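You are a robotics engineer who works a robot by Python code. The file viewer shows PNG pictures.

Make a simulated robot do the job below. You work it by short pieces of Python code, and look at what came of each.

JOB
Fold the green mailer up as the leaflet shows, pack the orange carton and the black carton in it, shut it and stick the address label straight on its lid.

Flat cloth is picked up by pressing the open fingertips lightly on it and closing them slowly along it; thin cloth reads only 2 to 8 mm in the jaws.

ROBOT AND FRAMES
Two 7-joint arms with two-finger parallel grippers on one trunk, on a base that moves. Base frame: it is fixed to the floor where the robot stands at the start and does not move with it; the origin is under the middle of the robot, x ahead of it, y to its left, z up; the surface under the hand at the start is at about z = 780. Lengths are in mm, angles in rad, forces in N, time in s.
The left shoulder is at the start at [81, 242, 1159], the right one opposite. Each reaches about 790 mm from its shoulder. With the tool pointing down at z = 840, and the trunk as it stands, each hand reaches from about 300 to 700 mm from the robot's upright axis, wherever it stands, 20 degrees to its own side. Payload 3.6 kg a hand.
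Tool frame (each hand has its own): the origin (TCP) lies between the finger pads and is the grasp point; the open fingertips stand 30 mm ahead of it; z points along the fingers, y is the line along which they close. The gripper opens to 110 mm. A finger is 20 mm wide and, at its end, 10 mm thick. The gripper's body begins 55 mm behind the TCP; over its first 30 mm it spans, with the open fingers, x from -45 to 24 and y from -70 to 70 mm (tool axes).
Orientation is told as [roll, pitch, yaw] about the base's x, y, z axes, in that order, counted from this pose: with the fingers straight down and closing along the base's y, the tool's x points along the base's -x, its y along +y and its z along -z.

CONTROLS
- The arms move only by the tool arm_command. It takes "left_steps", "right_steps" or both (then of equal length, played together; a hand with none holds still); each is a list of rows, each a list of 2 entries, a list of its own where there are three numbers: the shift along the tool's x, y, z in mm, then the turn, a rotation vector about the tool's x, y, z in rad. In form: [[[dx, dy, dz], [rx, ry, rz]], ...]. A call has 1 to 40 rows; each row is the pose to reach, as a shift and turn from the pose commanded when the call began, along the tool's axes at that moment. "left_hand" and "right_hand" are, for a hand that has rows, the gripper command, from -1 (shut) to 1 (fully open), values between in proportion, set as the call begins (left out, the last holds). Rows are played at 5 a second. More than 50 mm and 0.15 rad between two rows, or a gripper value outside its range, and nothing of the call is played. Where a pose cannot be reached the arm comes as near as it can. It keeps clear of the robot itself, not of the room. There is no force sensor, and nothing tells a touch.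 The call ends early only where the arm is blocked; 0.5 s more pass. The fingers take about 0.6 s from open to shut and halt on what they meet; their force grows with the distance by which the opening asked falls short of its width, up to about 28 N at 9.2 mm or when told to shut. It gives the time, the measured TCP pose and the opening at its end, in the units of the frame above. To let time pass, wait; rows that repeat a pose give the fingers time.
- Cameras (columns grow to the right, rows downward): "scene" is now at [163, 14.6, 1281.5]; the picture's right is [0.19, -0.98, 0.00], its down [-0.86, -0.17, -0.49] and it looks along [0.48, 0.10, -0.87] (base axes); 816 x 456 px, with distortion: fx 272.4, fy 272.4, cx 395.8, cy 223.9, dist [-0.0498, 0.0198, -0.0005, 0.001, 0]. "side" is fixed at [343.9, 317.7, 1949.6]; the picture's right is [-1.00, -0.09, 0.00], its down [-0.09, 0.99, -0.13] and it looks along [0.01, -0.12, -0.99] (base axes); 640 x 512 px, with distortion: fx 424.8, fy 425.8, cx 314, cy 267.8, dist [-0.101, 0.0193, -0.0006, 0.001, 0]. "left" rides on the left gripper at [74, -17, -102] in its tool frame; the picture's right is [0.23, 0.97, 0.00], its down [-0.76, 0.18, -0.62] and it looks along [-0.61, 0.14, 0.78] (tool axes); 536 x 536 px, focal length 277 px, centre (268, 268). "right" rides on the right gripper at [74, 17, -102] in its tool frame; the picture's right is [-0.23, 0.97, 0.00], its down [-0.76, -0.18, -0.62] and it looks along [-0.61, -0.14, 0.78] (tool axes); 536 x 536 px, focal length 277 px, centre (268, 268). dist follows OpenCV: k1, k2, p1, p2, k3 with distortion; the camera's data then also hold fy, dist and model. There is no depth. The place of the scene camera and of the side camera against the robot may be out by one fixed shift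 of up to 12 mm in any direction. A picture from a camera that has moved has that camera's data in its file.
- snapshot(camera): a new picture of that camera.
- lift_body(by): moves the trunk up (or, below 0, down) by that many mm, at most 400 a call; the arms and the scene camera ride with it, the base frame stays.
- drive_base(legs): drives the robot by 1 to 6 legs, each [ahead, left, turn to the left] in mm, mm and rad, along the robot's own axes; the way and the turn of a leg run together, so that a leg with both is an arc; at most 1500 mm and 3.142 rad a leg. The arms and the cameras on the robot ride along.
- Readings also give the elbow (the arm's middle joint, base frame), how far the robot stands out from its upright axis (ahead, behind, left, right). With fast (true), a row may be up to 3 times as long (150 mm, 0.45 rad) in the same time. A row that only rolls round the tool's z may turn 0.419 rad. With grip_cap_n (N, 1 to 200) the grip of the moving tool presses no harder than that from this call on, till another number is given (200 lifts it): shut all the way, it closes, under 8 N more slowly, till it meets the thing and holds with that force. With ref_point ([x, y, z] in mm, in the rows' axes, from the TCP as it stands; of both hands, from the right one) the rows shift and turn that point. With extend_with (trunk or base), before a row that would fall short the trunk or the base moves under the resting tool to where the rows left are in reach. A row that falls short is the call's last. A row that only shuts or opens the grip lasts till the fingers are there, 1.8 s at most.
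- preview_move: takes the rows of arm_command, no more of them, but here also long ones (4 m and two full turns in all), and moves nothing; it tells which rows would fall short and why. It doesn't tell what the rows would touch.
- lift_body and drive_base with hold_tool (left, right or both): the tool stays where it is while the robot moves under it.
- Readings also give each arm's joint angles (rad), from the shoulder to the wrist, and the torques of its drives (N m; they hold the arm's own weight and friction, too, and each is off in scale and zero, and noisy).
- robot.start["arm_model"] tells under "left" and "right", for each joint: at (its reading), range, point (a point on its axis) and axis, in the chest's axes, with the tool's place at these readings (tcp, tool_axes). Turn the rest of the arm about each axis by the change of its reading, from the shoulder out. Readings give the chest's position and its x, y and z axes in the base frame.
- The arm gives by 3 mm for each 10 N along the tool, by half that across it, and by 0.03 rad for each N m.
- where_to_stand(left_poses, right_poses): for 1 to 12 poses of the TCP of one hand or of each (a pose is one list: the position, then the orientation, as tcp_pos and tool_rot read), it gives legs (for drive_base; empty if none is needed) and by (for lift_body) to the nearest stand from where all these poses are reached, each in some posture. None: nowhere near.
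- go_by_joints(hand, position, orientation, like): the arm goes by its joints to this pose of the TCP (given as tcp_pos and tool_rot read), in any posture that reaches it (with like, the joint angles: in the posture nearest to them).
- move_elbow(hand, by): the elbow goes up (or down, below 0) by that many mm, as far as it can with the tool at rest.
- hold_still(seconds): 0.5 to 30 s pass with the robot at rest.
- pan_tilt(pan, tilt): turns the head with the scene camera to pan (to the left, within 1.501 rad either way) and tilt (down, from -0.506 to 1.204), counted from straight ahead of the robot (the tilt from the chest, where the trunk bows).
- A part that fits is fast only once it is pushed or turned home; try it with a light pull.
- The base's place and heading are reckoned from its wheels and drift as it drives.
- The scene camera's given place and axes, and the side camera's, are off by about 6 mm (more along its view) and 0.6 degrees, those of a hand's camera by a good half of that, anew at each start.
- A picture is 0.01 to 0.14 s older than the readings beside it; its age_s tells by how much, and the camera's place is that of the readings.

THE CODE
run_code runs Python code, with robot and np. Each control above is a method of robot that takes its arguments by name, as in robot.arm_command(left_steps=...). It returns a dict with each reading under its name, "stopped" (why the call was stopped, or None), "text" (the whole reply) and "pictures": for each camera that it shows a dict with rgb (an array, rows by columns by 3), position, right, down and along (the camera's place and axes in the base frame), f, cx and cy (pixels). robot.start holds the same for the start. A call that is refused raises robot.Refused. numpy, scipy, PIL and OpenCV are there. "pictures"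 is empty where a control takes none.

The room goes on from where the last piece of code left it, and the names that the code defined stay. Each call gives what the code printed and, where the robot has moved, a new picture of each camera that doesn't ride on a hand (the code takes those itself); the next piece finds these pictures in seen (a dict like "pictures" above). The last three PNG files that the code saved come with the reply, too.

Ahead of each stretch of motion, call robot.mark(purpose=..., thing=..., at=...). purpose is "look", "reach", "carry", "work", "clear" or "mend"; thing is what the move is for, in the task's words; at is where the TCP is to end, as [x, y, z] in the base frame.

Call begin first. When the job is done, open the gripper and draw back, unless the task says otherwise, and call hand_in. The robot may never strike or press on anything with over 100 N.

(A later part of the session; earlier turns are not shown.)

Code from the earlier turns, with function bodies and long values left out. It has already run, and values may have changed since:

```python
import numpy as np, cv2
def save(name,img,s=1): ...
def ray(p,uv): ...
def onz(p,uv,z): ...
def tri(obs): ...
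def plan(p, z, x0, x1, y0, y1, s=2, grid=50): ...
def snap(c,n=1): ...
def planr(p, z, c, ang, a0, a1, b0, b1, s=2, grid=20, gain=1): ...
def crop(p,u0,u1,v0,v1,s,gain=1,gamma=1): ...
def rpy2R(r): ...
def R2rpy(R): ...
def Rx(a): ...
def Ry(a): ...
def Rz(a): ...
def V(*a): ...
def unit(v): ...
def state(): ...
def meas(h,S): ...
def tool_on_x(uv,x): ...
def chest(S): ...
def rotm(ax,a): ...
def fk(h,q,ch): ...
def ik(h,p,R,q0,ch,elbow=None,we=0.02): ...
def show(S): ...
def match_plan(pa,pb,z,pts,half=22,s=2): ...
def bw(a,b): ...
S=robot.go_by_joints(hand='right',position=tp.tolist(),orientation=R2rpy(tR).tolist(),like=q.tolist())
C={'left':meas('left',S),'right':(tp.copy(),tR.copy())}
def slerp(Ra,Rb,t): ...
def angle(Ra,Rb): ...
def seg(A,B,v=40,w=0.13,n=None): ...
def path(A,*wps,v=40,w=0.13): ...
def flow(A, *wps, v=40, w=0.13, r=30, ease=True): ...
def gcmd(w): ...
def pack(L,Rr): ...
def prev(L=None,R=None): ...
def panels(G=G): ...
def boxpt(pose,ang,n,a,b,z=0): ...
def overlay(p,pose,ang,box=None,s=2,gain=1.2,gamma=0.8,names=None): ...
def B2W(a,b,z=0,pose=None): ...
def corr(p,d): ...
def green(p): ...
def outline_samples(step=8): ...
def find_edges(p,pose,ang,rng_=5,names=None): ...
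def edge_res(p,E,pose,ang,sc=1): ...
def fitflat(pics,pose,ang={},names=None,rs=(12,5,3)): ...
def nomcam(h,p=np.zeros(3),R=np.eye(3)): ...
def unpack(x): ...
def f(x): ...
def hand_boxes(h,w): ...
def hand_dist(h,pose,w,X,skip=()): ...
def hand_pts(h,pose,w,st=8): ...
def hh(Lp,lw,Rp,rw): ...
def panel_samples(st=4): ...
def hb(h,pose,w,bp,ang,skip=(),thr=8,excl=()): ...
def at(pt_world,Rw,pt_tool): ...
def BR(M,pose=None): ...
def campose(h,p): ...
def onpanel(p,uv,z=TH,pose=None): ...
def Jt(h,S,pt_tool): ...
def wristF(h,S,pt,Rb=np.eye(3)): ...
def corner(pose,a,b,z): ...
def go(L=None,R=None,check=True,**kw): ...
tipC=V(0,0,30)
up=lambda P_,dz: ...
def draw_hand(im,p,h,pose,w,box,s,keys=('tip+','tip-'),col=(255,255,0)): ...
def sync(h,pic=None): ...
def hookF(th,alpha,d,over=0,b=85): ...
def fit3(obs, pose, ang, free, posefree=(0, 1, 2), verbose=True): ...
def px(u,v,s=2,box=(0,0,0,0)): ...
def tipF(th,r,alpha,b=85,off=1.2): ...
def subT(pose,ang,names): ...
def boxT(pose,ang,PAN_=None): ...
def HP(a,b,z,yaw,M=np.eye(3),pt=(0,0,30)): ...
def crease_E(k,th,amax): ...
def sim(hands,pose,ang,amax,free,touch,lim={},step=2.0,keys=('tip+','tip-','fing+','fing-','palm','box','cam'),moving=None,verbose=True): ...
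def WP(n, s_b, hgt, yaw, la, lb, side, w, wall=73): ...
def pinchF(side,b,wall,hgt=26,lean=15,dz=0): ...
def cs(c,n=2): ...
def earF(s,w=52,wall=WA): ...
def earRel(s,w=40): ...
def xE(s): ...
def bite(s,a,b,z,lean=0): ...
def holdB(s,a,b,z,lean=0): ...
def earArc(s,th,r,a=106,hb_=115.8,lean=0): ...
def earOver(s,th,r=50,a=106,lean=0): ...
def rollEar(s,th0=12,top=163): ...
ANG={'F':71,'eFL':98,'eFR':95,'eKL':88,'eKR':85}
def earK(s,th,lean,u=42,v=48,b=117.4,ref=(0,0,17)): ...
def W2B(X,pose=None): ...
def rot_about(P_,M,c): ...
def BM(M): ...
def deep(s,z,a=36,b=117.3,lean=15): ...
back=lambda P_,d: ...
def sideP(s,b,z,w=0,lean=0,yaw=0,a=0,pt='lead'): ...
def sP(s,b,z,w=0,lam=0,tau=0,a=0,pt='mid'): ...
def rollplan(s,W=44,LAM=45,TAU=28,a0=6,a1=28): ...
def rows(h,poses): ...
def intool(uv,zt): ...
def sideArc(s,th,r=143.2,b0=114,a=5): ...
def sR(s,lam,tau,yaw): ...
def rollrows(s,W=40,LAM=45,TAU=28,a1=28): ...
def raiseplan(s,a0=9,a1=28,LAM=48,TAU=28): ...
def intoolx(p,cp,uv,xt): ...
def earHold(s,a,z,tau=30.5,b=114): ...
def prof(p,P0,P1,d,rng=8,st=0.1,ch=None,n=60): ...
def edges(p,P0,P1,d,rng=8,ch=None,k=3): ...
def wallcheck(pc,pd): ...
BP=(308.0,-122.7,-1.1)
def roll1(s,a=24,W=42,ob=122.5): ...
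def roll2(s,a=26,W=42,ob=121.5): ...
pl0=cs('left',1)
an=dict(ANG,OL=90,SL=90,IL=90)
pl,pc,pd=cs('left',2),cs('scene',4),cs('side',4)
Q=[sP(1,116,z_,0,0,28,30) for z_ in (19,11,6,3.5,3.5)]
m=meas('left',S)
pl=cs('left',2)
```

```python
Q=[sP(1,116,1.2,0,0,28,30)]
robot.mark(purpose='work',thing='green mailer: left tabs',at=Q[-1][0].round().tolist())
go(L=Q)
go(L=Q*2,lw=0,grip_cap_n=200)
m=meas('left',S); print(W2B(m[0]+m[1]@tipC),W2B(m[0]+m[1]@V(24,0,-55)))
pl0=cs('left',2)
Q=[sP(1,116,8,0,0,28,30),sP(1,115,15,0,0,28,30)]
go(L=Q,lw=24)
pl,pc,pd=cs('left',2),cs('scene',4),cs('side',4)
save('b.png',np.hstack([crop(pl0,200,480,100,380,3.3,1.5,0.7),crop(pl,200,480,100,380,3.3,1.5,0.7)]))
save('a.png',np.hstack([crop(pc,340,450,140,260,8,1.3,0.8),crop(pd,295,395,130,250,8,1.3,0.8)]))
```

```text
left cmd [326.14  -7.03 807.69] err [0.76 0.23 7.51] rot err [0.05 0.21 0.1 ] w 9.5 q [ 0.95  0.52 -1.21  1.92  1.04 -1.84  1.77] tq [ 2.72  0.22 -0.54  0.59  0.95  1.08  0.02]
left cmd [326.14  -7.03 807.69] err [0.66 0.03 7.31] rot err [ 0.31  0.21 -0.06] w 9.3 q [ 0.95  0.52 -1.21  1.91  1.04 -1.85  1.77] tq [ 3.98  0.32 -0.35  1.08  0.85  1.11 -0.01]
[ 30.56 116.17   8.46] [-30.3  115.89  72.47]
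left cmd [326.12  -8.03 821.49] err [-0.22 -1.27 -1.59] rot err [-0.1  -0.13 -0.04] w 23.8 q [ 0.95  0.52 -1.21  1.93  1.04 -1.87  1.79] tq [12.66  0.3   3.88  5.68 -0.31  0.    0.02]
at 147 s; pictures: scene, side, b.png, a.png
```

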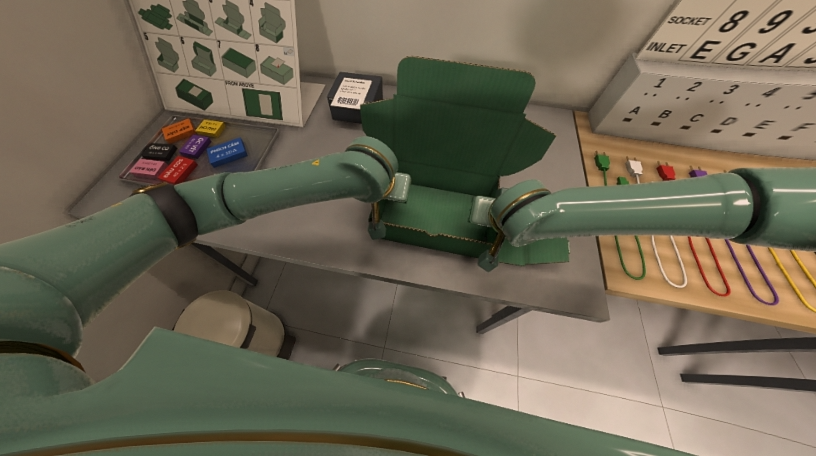

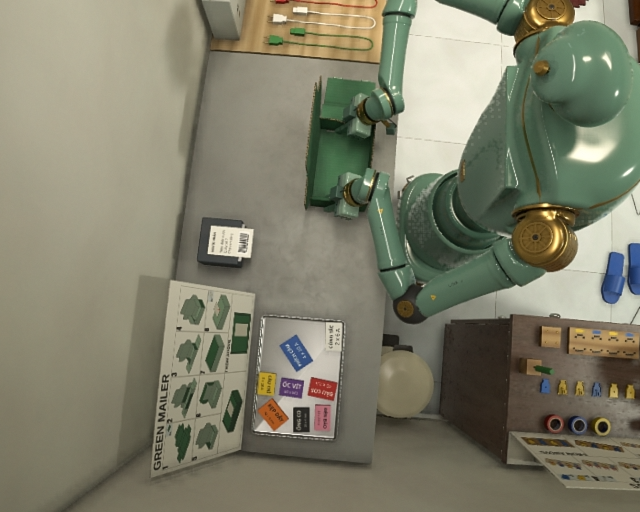

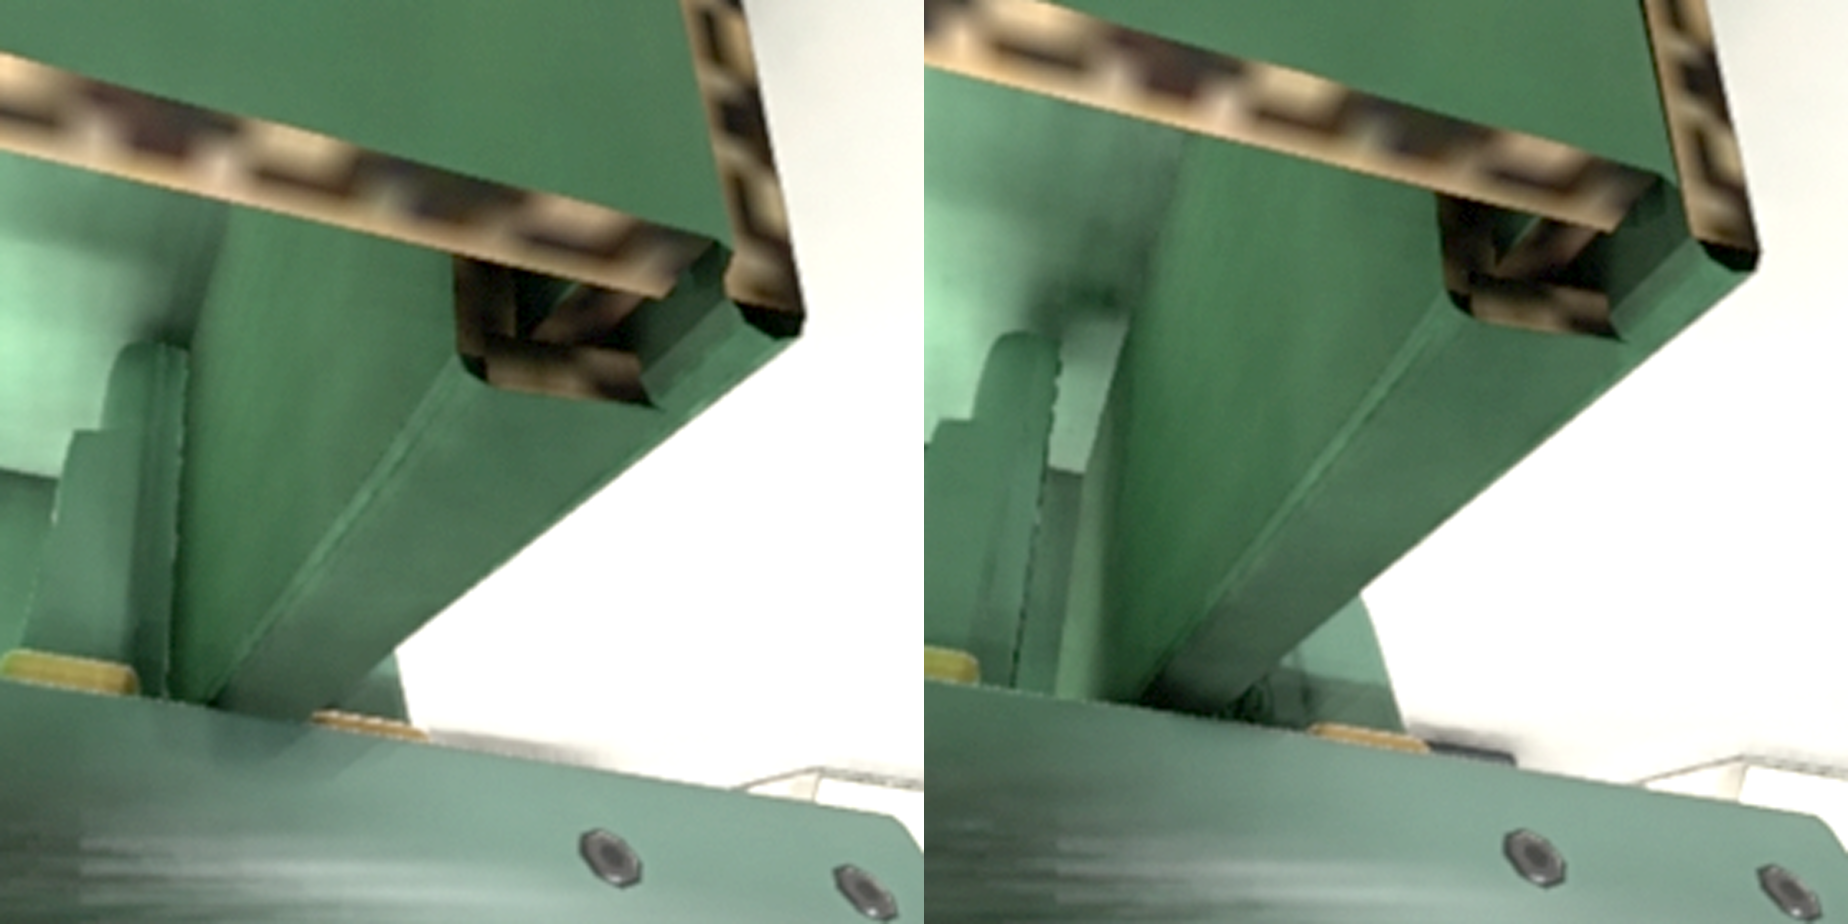

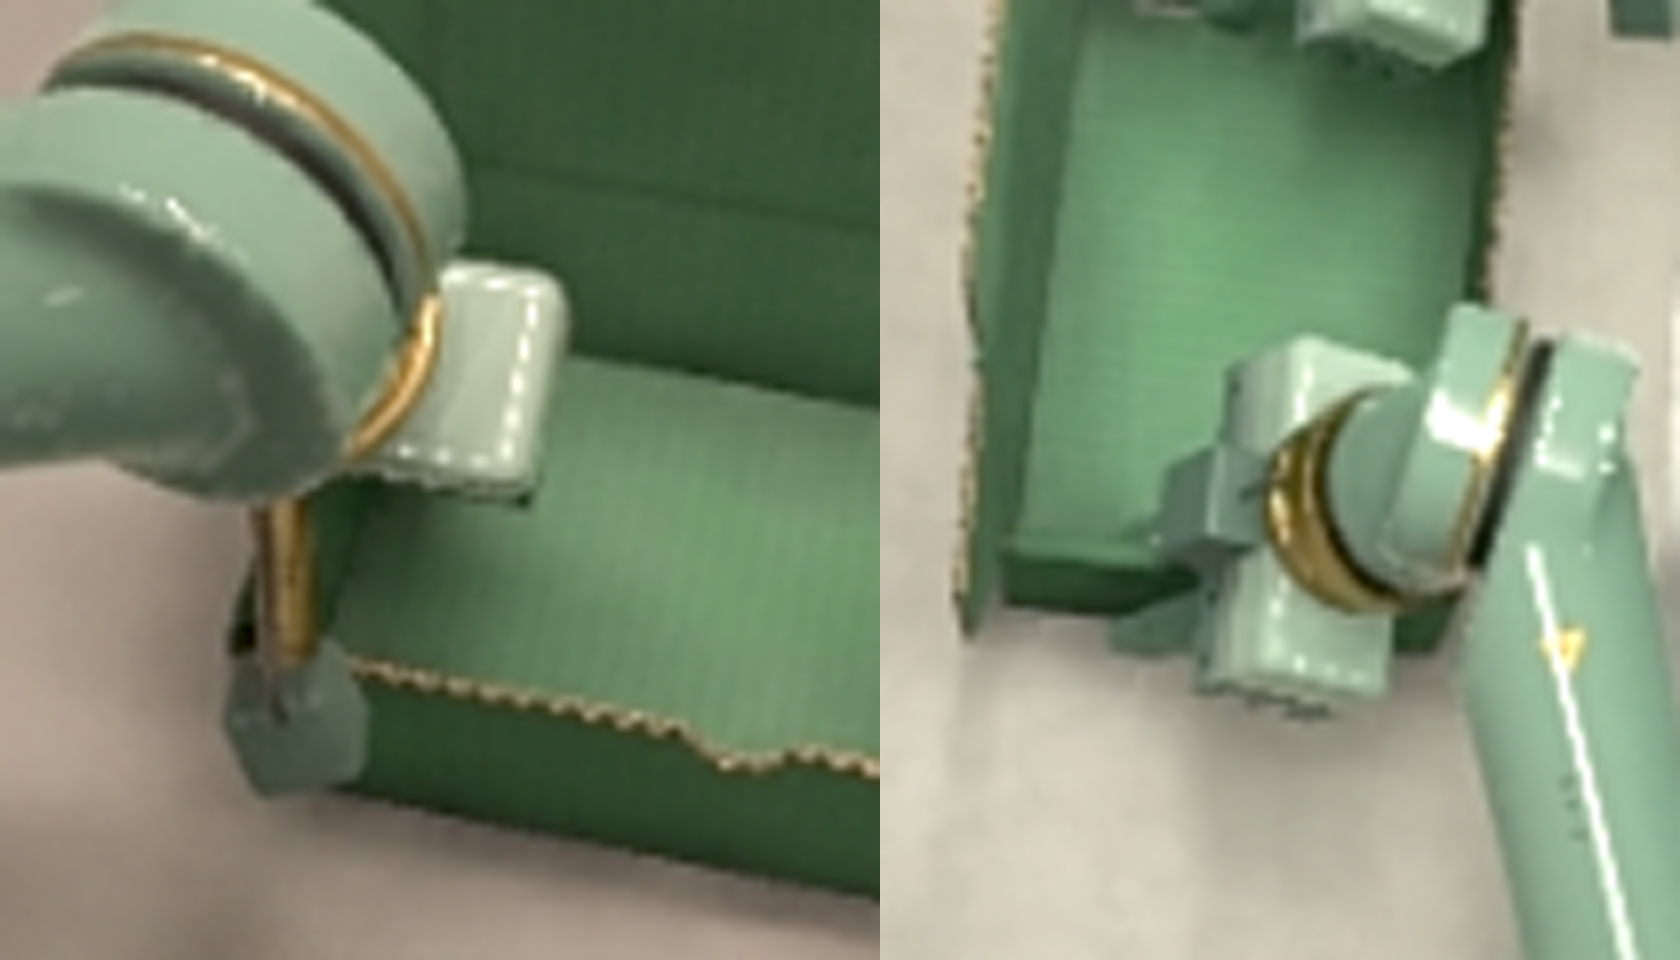

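```python
ea=Rz(BP[2])@V(1,0,0); eb=Rz(BP[2])@V(0,1,0)
for nm,p_ in[('pinched',pl0),('open',pl)]:
    print(nm,'inner foot',edges(p_,B2W(-5,110.45,2.7),B2W(8,110.45,2.7),eb,rng=7,k=2),'far',edges(p_,B2W(45,110.45,2.7),B2W(68,110.45,2.7),eb,rng=6,k=2),'outer top',edges(p_,B2W(-68,119.3,73.5),B2W(-45,119.3,73.5),eb,rng=6,k=1))
print('scene foot',edges(pc,B2W(-40,110.45,2.7),B2W(-5,110.45,2.7),eb,rng=9,k=2))
save('b.png',crop(pl,215,335,110,270,7,2.0,0.8))
```

```text
pinched inner foot [(-0.2, -2.7), (2.2, 8.2)] far [(-1.8, -4.7), (5.1, -5.6)] outer top [(-0.5, 161.6)]
open inner foot [(1.6, 5.0), (3.0, 4.2)] far [(0.5, -29.9), (3.3, -3.8)] outer top [(0.2, 171.2)]
scene foot [(0.3, -3.6), (8.5, 4.2)]
at 147 s; pictures: b.png
```

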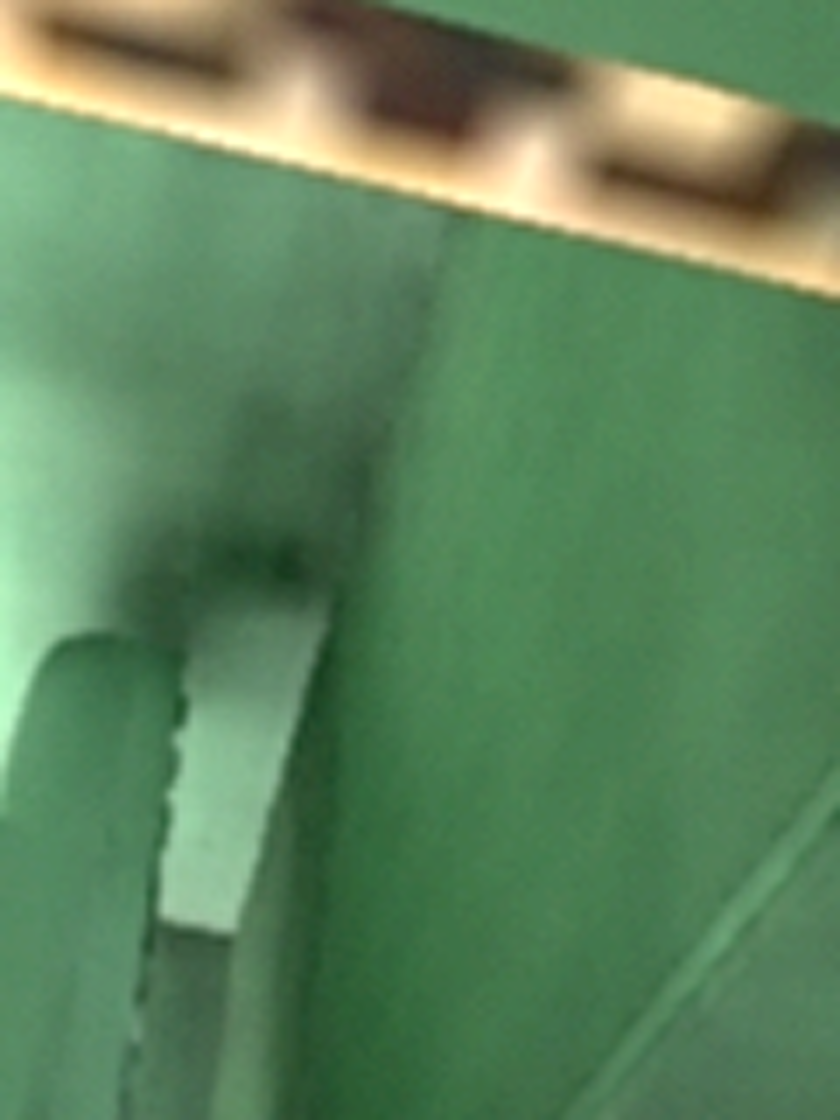

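```python
ANG.update(OL=90,SL=87,IL=93,eFL=90,eKL=90,OR=42,SR=26,IR=5,F=86,K=86,eFR=93,eKR=86)
s=-1; R_0=C['right']
Qout=flow(R_0,up(R_0,70),sP(s,128,138,40,2,29,22),sP(s,190,152,40,22,28,24),sP(s,228,118,40,42,28,24),sP(s,222,58,40,48,28,24,'opad'),v=42,w=0.14,r=24,ease=False)
Qin=[sP(s,b_,z_,40,l_,28,24,'opad') for b_,z_,l_ in [(198,51,48),(174,49,48),(152,52,47),(135,57,45),(125.5,60,39)]]+[sP(s,123.5,59,40,33,28,25,'opad'),sP(s,123.5,56,40,25,28,26,'opad')]
for p_ in Qout: print(W2B(p_[0]+p_[1]@tipC).round(0),hb('right',p_,40,BP,ANG,thr=9))
H=[(p_,40) for p_ in Qout[-1:]+Qin]
out,am=sim2({'right':H},BP,dict(ANG),{'OR':88,'SR':56,'IR':12},['OR','SR','IR'],['OR','SR','IR'],lim={'OR':(0,100),'SR':(0,110),'IR':(0,120)},step=1.0)
r=prev(R=Qout+Qin)
```

```text
[  22. -111.   40.] [('OR', 'tip-', 8.4)]
[  22. -114.   78.] []
[  22. -122.  115.] []
[  22. -142.  141.] []
[  23. -164.  146.] []
[  24. -186.  150.] []
[  24. -202.  141.] []
[  24. -216.  128.] []
[  24. -223.  108.] [('IR', 'tip+', 3.3)]
[  24. -209.   73.] [('IR', 'tip+', -0.2)]
1 {'OR': 53, 'SR': 33, 'IR': 10} [('IR', 'r:tip+', 0.4, [14.0, -216.0])]
2 {'OR': 71, 'SR': 36, 'IR': 11} [('IR', 'r:tip+', 1.2, [14.0, -204.0])]
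3 {'OR': 86, 'SR': 37, 'IR': 10} [('SR', 'r:tip+', 0.3, [14.0, -196.0]), ('IR', 'r:tip+', 1.3, [14.0, -204.0])]
4 {'OR': 95, 'SR': 39, 'IR': 12} [('IR', 'r:tip+', 1.4, [14.0, -204.0])]
5 {'OR': 97, 'SR': 43, 'IR': 20} [('IR', 'r:tip+', 1.4, [14.0, -211.0])]
6 {'OR': 99, 'SR': 49, 'IR': 26} [('IR', 'r:tip+', 2.5, [17.0, -211.0])]
7 {'OR': 99, 'SR': 59, 'IR': 41} [('IR', 'r:tip+', 5.3, [17.0, -214.0])]
PREVIEW 0 17 every row is in reach
at 147 s; pictures: scene, side
```

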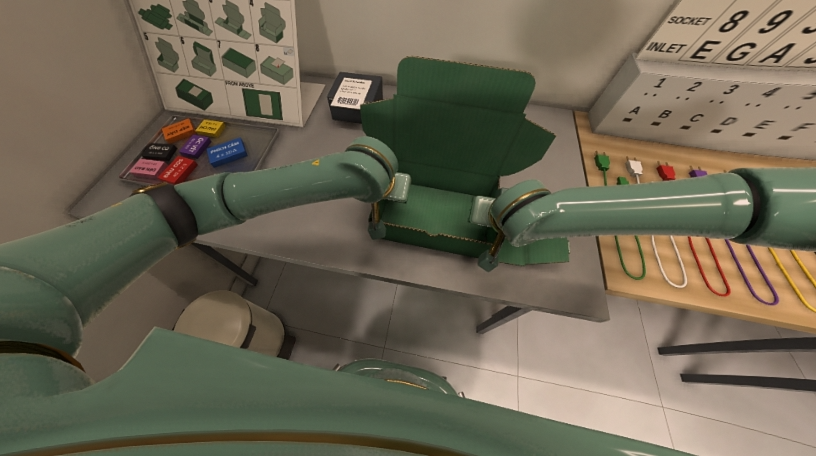

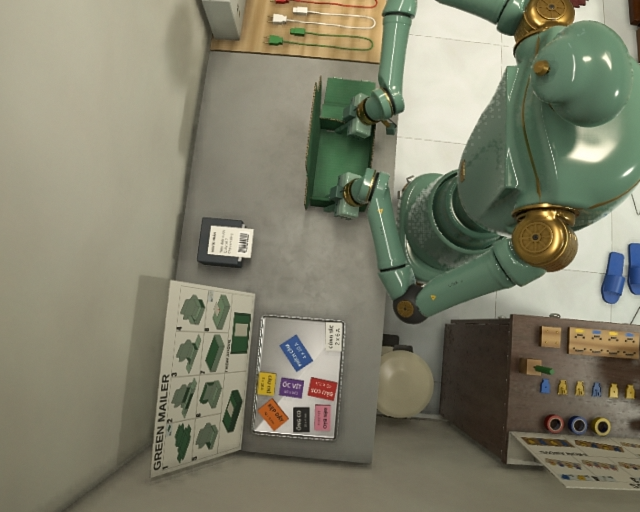

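```python
W=46
def rollR(cfgs,a=24):
    Q=[]
    for (o,s1,s2),lam,d in cfgs:
        X=boxpt(BP,dict(ANG,OR=o,SR=s1,IR=s2),'IR',a-8.8,-(189.8+d),-2.7); R=sR(-1,lam,28,0)
        n=boxT(BP,dict(ANG,OR=o,SR=s1,IR=s2))['IR'][0][:,2]
        P_=at(X,R,V(10,W/2,30)); pen=max(0,(R@V(0,8,0))@n)
        P_=(P_[0]-n*pen,R); Q.append(P_)
        print((o,s1,s2),lam,'pad',W2B(P_[0]+R@V(0,W/2,30)).round(0),'opad',W2B(P_[0]+R@V(0,-W/2,30)).round(0),hb('right',P_,W,BP,dict(ANG,OR=o,SR=s1,IR=s2),thr=9,excl=('eKR','eFR')))
    return Q
Qin=rollR([((42,26,5),44,44),((55,34,6),45,44),((68,45,7),45,44),((78,57,8),39,43),((84,68,12),31,41),((87,78,18),23,39)])
Qout=flow(R_0,up(R_0,70),sP(s,128,138,W,2,29,22),sP(s,195,156,W,22,28,24),sP(s,236,120,W,40,28,24),(Qin[0][0]+V(0,-10,0),Qin[0][1]),v=42,w=0.14,r=24,ease=False)
for p_ in Qout: print(W2B(p_[0]+p_[1]@tipC).round(0),hb('right',p_,W,BP,ANG,thr=9))
H=[(p_,W) for p_ in Qout[-1:]+Qin]
out,am=sim2({'right':H},BP,dict(ANG),{'OR':88,'SR':56,'IR':12},['OR','SR','IR'],['OR','SR','IR'],lim={'OR':(0,100),'SR':(0,110),'IR':(0,120)},step=1.0)
r=prev(R=Qout+Qin[1:])
```

```text
(42, 26, 5) 44 pad [  24. -196.   92.] opad [  24. -229.   60.] [('IR', 'tip+', -0.8)]
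(55, 34, 6) 45 pad [  24. -166.  108.] opad [  24. -198.   75.] [('IR', 'tip+', -0.4)]
(68, 45, 7) 45 pad [  24. -130.  111.] opad [  24. -163.   79.] [('IR', 'tip+', 0.2)]
(78, 57, 8) 39 pad [  24. -103.  103.] opad [  24. -139.   74.] [('OR', 'tip-', 1.9), ('SR', 'tip-', 2.0), ('IR', 'tip+', 0.3)]
(84, 68, 12) 31 pad [ 24. -90.  90.] opad [  24. -129.   67.] [('OR', 'tip-', 0.9), ('SR', 'tip-', 4.6), ('IR', 'tip+', 0.3)]
(87, 78, 18) 23 pad [ 24. -85.  78.] opad [  24. -127.   60.] [('OR', 'tip-', 3.4), ('SR', 'tip-', 8.5), ('IR', 'tip+', 0.3)]
[  22. -111.   42.] [('OR', 'tip-', 8.4)]
[  22. -115.   83.] []
[  22. -125.  123.] []
[  23. -149.  143.] []
[  23. -175.  150.] []
[  24. -199.  151.] []
[  24. -217.  136.] []
[  24. -232.  115.] []
[  24. -223.   76.] [('IR', 'tip+', 8.4)]
1 {'OR': 42, 'SR': 28, 'IR': 6} [('IR', 'r:tip+', 0.1, [14.0, -239.0])]
2 {'OR': 53, 'SR': 34, 'IR': 11} [('IR', 'r:tip+', 0.4, [14.0, -244.0])]
3 {'OR': 61, 'SR': 42, 'IR': 23} [('IR', 'r:tip+', 0.6, [14.0, -249.0])]
4 {'OR': 77, 'SR': 42, 'IR': 27} [('OR', 'r:tip-', 0.5, [15.0, -190.0]), ('SR', 'r:tip-', 0.0, [16.0, -190.0]), ('IR', 'r:tip+', 0.7, [14.0, -236.0])]
5 {'OR': 83, 'SR': 48, 'IR': 35} [('OR', 'r:tip-', 0.4, [16.0, -180.0]), ('IR', 'r:tip+', 0.9, [14.0, -234.0])]
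6 {'OR': 83, 'SR': 54, 'IR': 47} [('OR', 'r:tip-', 2.3, [16.0, -175.0]), ('IR', 'r:tip+', 2.0, [14.0, -234.0])]
PREVIEW 0 14 every row is in reach
at 147 s; pictures: scene, side
```

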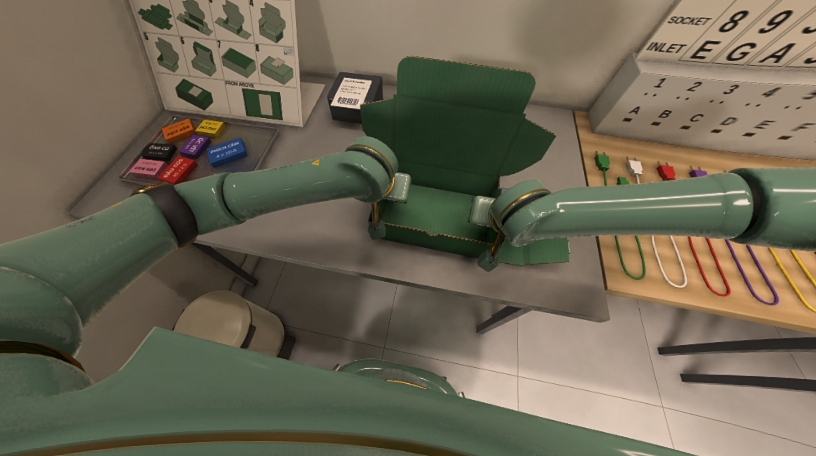

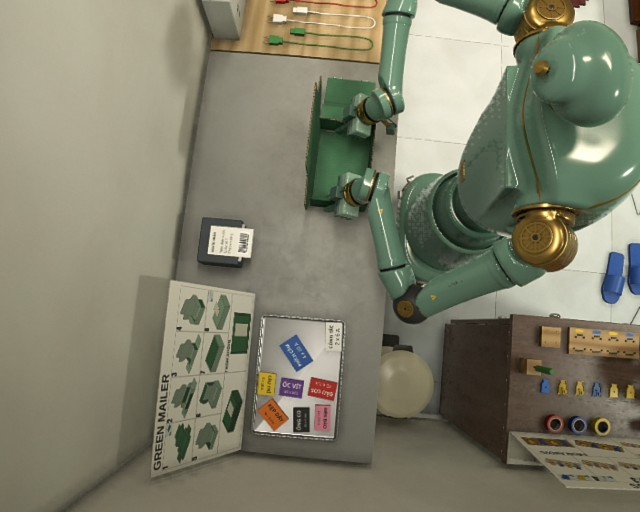

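```python
W=50
Qin=rollR([((42,26,5),48,44),((55,34,6),53,44),((68,45,7),53,44),((77,56,8),46,44),((83,66,11),38,43),((86,73,15),30,42),((87,80,20),22,41)])
H=[(p_,W) for p_ in Qin]
out,am=sim2({'right':H},BP,dict(ANG),{'OR':88,'SR':56,'IR':12},['OR','SR','IR'],['OR','SR','IR'],lim={'OR':(0,100),'SR':(0,110),'IR':(0,120)},step=1.0)
Qout=flow(R_0,up(R_0,70),sP(s,128,138,W,2,29,22),sP(s,197,156,W,23,28,24),sP(s,238,118,W,42,28,24),(Qin[0][0]+V(0,-9,0),Qin[0][1]),v=42,w=0.14,r=24,ease=False)
print([hb('right',p_,W,BP,ANG,thr=6) for p_ in Qout])
QL=[sP(1,116,14,0,0,28,30),sP(1,116,13,0,0,28,30),sP(1,116,10.5,0,0,28,30)]
robot.mark(purpose='reach',thing='green mailer: right side wall',at=Qout[-1][0].round().tolist())
go(L=QL,R=Qout,lw=0,rw=W)
pr,pl,pc,pd=cs('right',2),cs('left',2),cs('scene',4),cs('side',4)
wallcheck(pc,pd)
save('a.png',np.hstack([overlay(pc,BP,ANG,(400,620,130,290),5,names=['base','F','OR','IR','eFR','eKR']),overlay(pd,BP,ANG,(295,405,60,220),5,names=['base','F','OR','IR','eFR','eKR'])]))
save('b.png',overlay(pr,BP,ANG,None,1.5,1.5,0.7,names=['OR','SR','IR','F']))
```

```text
(42, 26, 5) 48 pad [  24. -196.   92.] opad [  24. -230.   55.] [('IR', 'tip+', -0.6)]
(55, 34, 6) 53 pad [  24. -165.  107.] opad [  24. -196.   67.] [('IR', 'tip+', -0.2)]
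(68, 45, 7) 53 pad [  24. -130.  110.] opad [  24. -160.   70.] [('IR', 'tip+', 0.2)]
(77, 56, 8) 46 pad [  24. -105.  104.] opad [  24. -140.   68.] [('OR', 'tip-', 2.4), ('SR', 'tip-', 4.9), ('IR', 'tip+', 0.3)]
(83, 66, 11) 38 pad [ 24. -90.  93.] opad [  24. -130.   62.] [('OR', 'tip-', 0.8), ('SR', 'tip-', 7.2), ('IR', 'tip+', 0.5)]
(86, 73, 15) 30 pad [ 24. -84.  84.] opad [  24. -128.   59.] [('OR', 'tip-', 2.2), ('IR', 'tip+', 0.4)]
(87, 80, 20) 22 pad [ 24. -83.  76.] opad [  24. -129.   57.] [('OR', 'tip-', 5.5), ('IR', 'tip+', 0.4)]
1 {'OR': 53, 'SR': 34, 'IR': 12} [('IR', 'r:tip+', 0.2, [14.0, -244.0])]
2 {'OR': 62, 'SR': 42, 'IR': 23} [('IR', 'r:tip+', 0.5, [14.0, -249.0])]
3 {'OR': 75, 'SR': 43, 'IR': 27} [('OR', 'r:tip-', 0.5, [16.0, -185.0]), ('IR', 'r:tip+', 0.7, [14.0, -236.0])]
4 {'OR': 82, 'SR': 47, 'IR': 34} [('OR', 'r:tip-', 1.0, [16.0, -177.0]), ('IR', 'r:tip+', 1.0, [14.0, -234.0])]
5 {'OR': 84, 'SR': 53, 'IR': 40} [('IR', 'r:tip+', 1.2, [14.0, -236.0])]
6 {'OR': 81, 'SR': 56, 'IR': 51} [('OR', 'r:tip-', 0.1, [16.0, -172.0]), ('IR', 'r:tip+', 1.2, [14.0, -241.0])]
[[('OR', 'tip-', 5.2)], [], [], [], [], [], [], [], [], []]
left cmd [326.14  -7.03 816.99] err [-0.34  0.23  1.51] rot err [ 0.04 -0.59 -0.02] w 8.8 q [ 0.94  0.52 -1.21  1.93  1.02 -1.85  1.78] tq [ 9.03 -0.95  2.    5.8   0.32  1.2   0.07]
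right cmd [ 313.48 -364.43  870.97] err [ 1.62 -7.97  1.13] rot err [-0.48 -0.57 -0.79] w 50.0 q [ 1.43  1.29 -1.81  1.97  1.88 -0.26  0.58] tq [ 6.5  -2.54  3.69  3.83  0.53 -0.26  0.27]
scene F bottom [(-1.5, -10.0)] top [(-4.7, 15.2), (-1.4, -11.0)]
scene F bottom [(-1.1, -11.7)] top [(-5.0, 22.1), (-0.8, -11.4)]
side K bottom [(-2.0, -5.8)] T top [(-13.8, 4.0), (-10.0, 4.6), (-3.5, -6.2), (23.6, 12.1)]
at 150 s; pictures: scene, side, a.png, b.png
```

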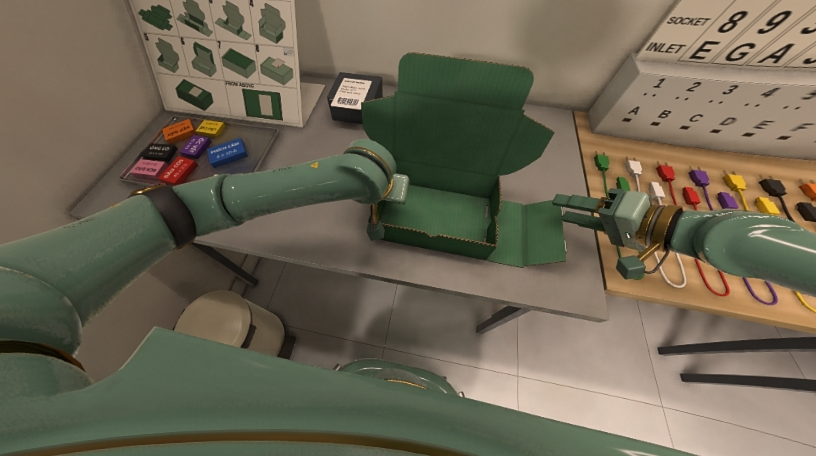

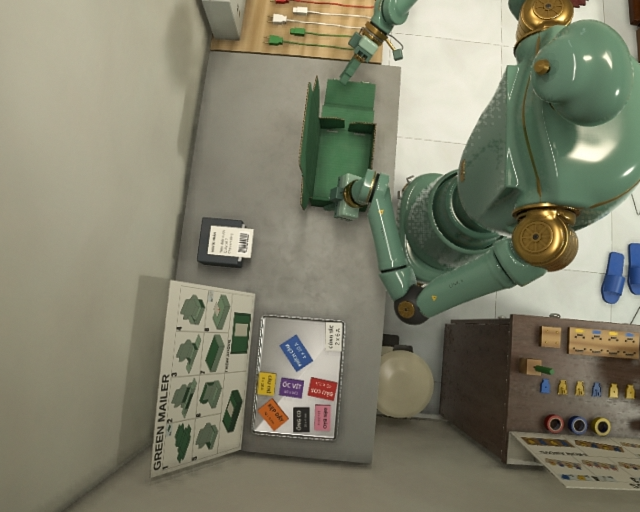

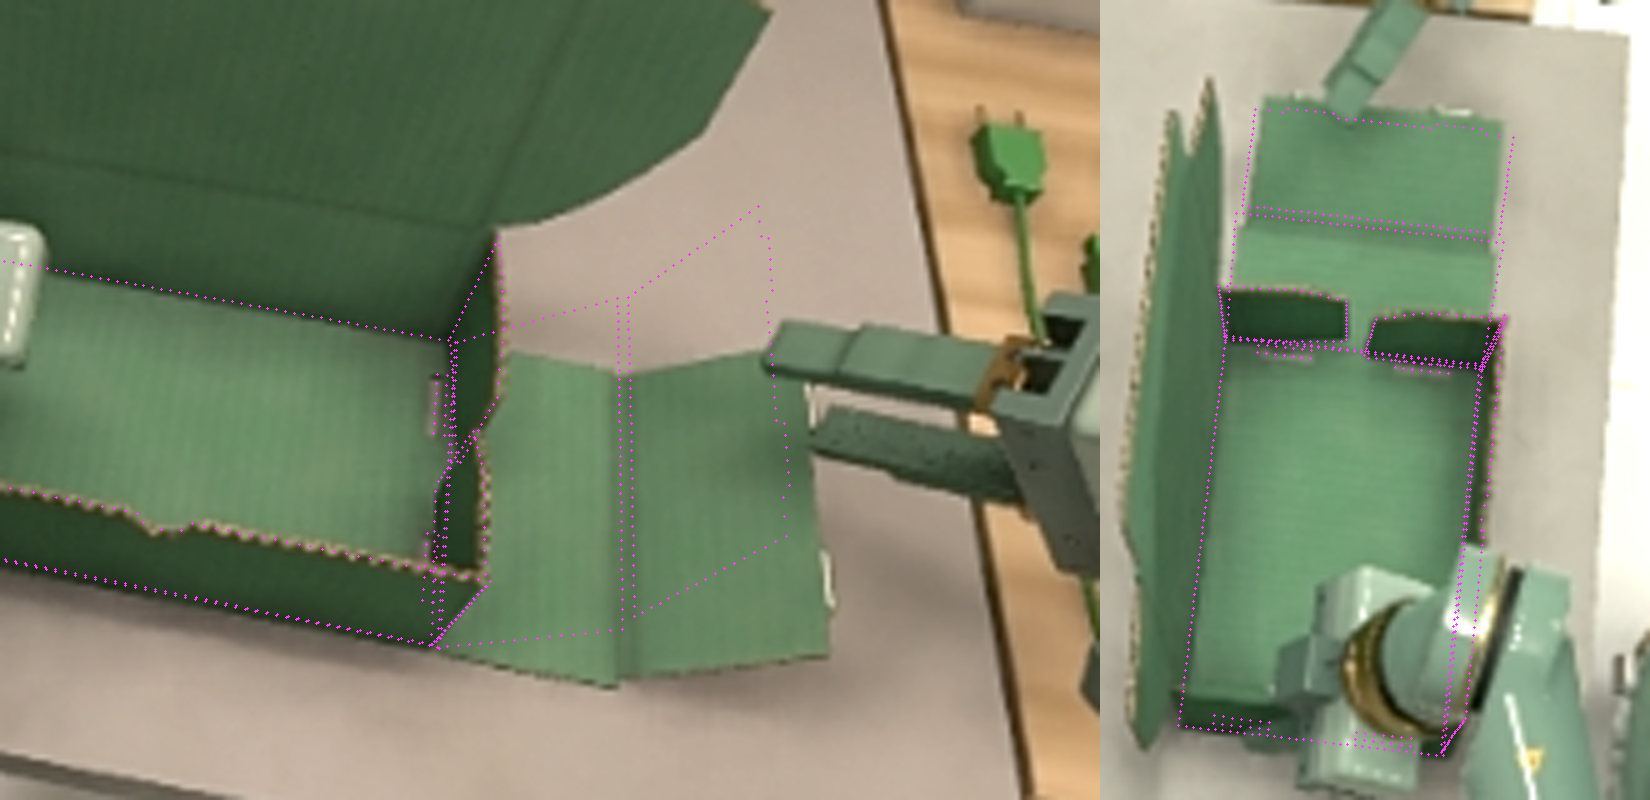

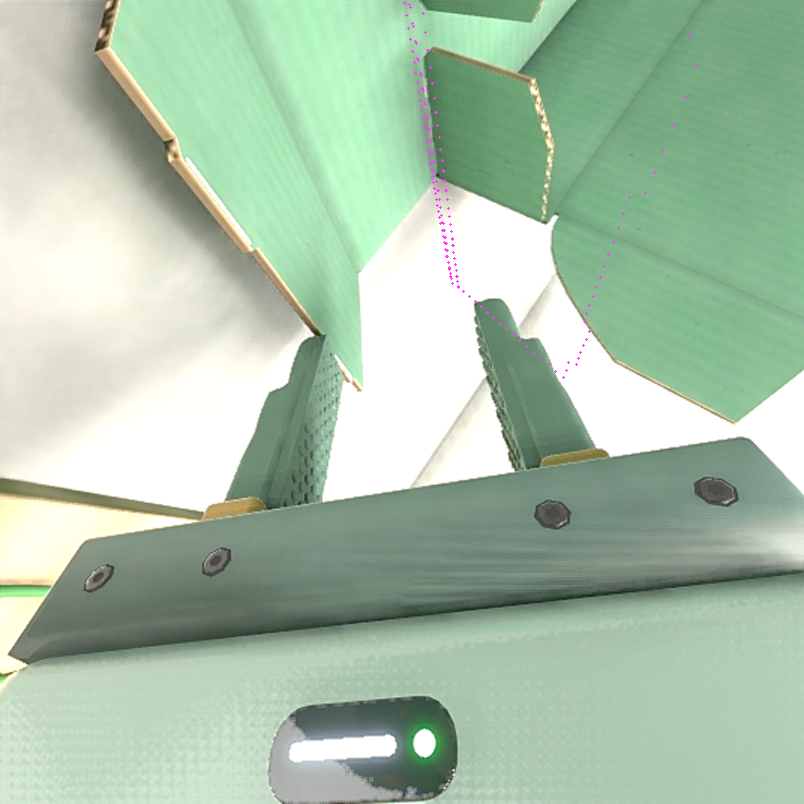

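```python
b1=(400,620,130,290); b2=(295,405,60,220)
obs=[(pr,px(103,52,1.5),'IR',(-69.5,-265.8,-1.35)),(pr,px(360,390,1.5),'IR',(69.5,-265.8,-1.35)),(pr,px(360,272,1.5),'OR',(76.2,-189.8,0)),(pr,px(545,222,1.5),'K',(146.7,-115.8,-1.35)),(pr,px(532,78,1.5),'eKR',(128.2,-186.1,-1.35)),(pr,px(430,50,1.5),'eKR',(80,-186.1,-1.35)),
(pc,px(828,655,5,b1),'IR',(-69.5,-265.8,-1.35)),(pc,px(616,686,5,b1),'OR',(-76.2,-189.8,-1.35)),(pc,px(487,582,5,b1),'F',(-145.5,-115.8,-1.35)),(pc,px(620,375,5,b1),'OR',(76.2,-189.8,0)),(pc,px(499,232,5,b1),'K',(146.7,-115.8,-1.35)),(pc,px(437,648,5,b1),'base',(-76,-117.5,-2)),
(pd,px(165,97,5,b2),'IR',(69.5,-265.8,-1.35)),(pd,px(404,122,5,b2),'IR',(-69.5,-265.8,-1.35)),(pd,px(120,290,5,b2),'K',(146.7,-115.8,-1.35)),(pd,px(405,318,5,b2),'F',(-145.5,-115.8,-1.35)),(pd,px(125,341,5,b2),'base',(74,-114.5,0))]
po,an=fit3(obs,BP,dict(ANG,OR=5,SR=30,IR=5),['OR','SR','F','K','eKR'])
e=boxpt(po,an,'IR',15,-265.8,-1.35); cp=campose('right',pr); print(W2B(e,po),cp[1].T@(e-cp[0]))
save('b.png',overlay(pr,po,an,(0,400,0,300),3,1.2,0.9,names=['OR','SR','IR','F','eKR','eFR','K','WR']))
print(edges(pd,B2W(75.2,-70,285,po),B2W(75.2,70,285,po),ea,rng=40,k=4))
```

```text
[ 308.02 -120.42   -1.36] {'F': 87.0, 'eFL': 90.0, 'eFR': 93.0, 'eKL': 90.0, 'eKR': 86.6, 'K': 85.7, 'lid': 0.0, 'OR': -1.1, 'SR': 37.6, 'IR': 5.0, 'OL': 90.0, 'SL': 87.0, 'IL': 93.0} res [-0.   0.2  0.3  1.7 -0.7 -0.2  1.5  1.3  0.2  0.4 -1.6 -2.7 -0.2  0.1 -0.9  0.6 -0.9 -0.1 -1.6 -0.6  0.   0.1 -1.6  0.6 -0.2 -0.1  0.1  0.4 -0.4 -1.   0.
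  0.3  0.5  0.8]
[  15.   -247.06   49.95] [ 12.34 -28.88  28.8 ]
[(-10.0, 4.6), (-3.4, -6.0), (23.6, 12.1), (28.0, 17.3)]
at 150 s; pictures: b.png
```

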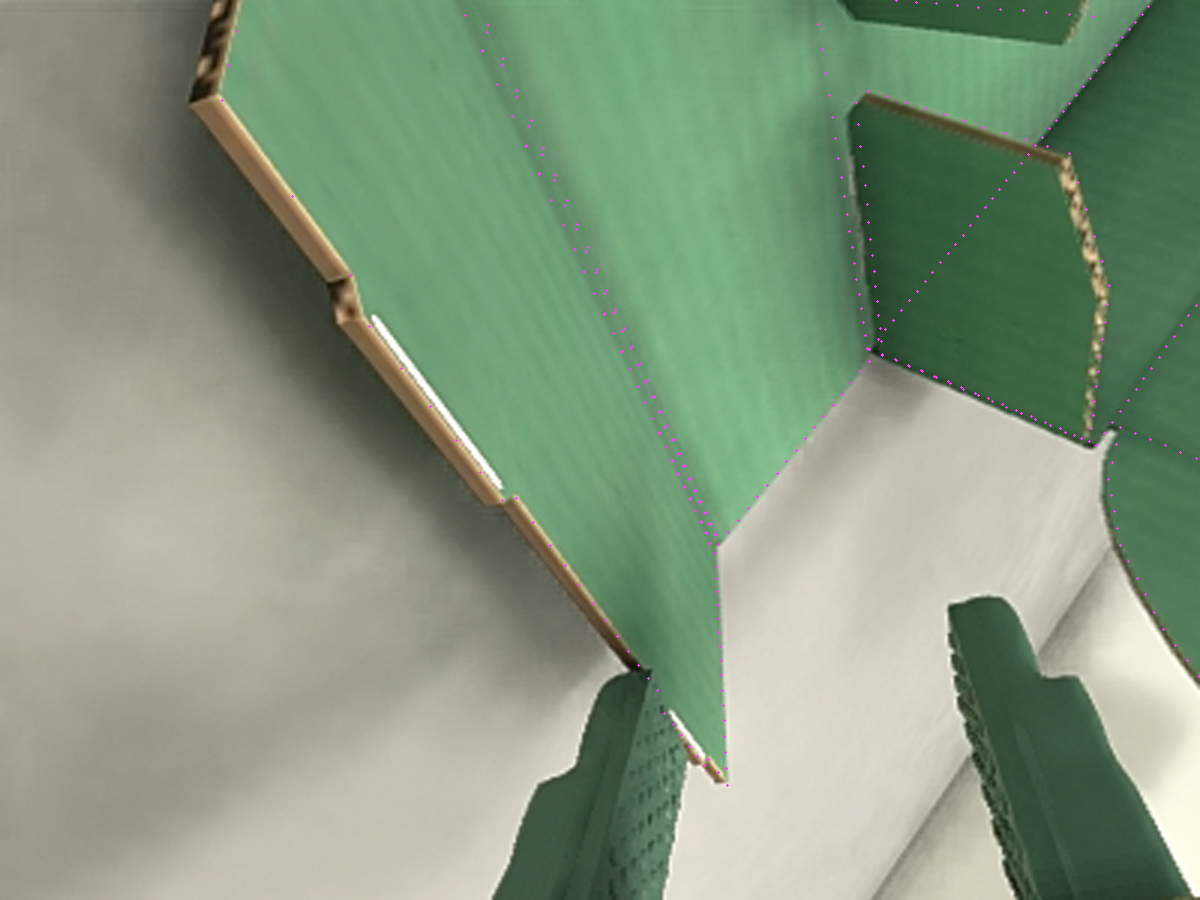

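```python
BP=(307.5,-121.2,-1.3); ANG.update(F=87.3,K=85.3)
R_0=C['right']
Q=[(R_0[0]+V(0,-22,8),R_0[1]),sP(s,240,92,W,41,28,22,'lead'),sP(s,260,80,W,33,28,20,'lead'),sP(s,268,60,W,26,28,20,'lead')]
r=prev(R=Q)
robot.mark(purpose='mend',thing='green mailer: right side wall',at=Q[-1][0].round().tolist())
go(R=Q)
pr,pc,pd=cs('right',2),cs('scene',2),cs('side',2)
an=dict(ANG,OR=20,SR=26,IR=5)
save('a.png',np.hstack([overlay(pc,BP,an,(400,620,130,290),5,names=['base','F','OR','IR','eFR','eKR']),overlay(pd,BP,an,(295,405,60,220),5,names=['base','F','OR','IR','eFR','eKR'])]))
save('b.png',overlay(pr,BP,an,None,1.5,1.2,0.9,names=['OR','SR','IR']))
```

```text
PREVIEW 0 4 every row is in reach
right cmd [ 306.37 -431.87  848.68] err [ 0.83 -1.53 -0.98] rot err [ 0.2  -0.31 -0.29] w 49.9 q [ 1.48  1.35 -1.83  2.    1.34 -0.55  1.07] tq [9.54 1.1  6.99 0.73 0.1  0.39 0.02]
at 151 s; pictures: scene, side, a.png, b.png
```

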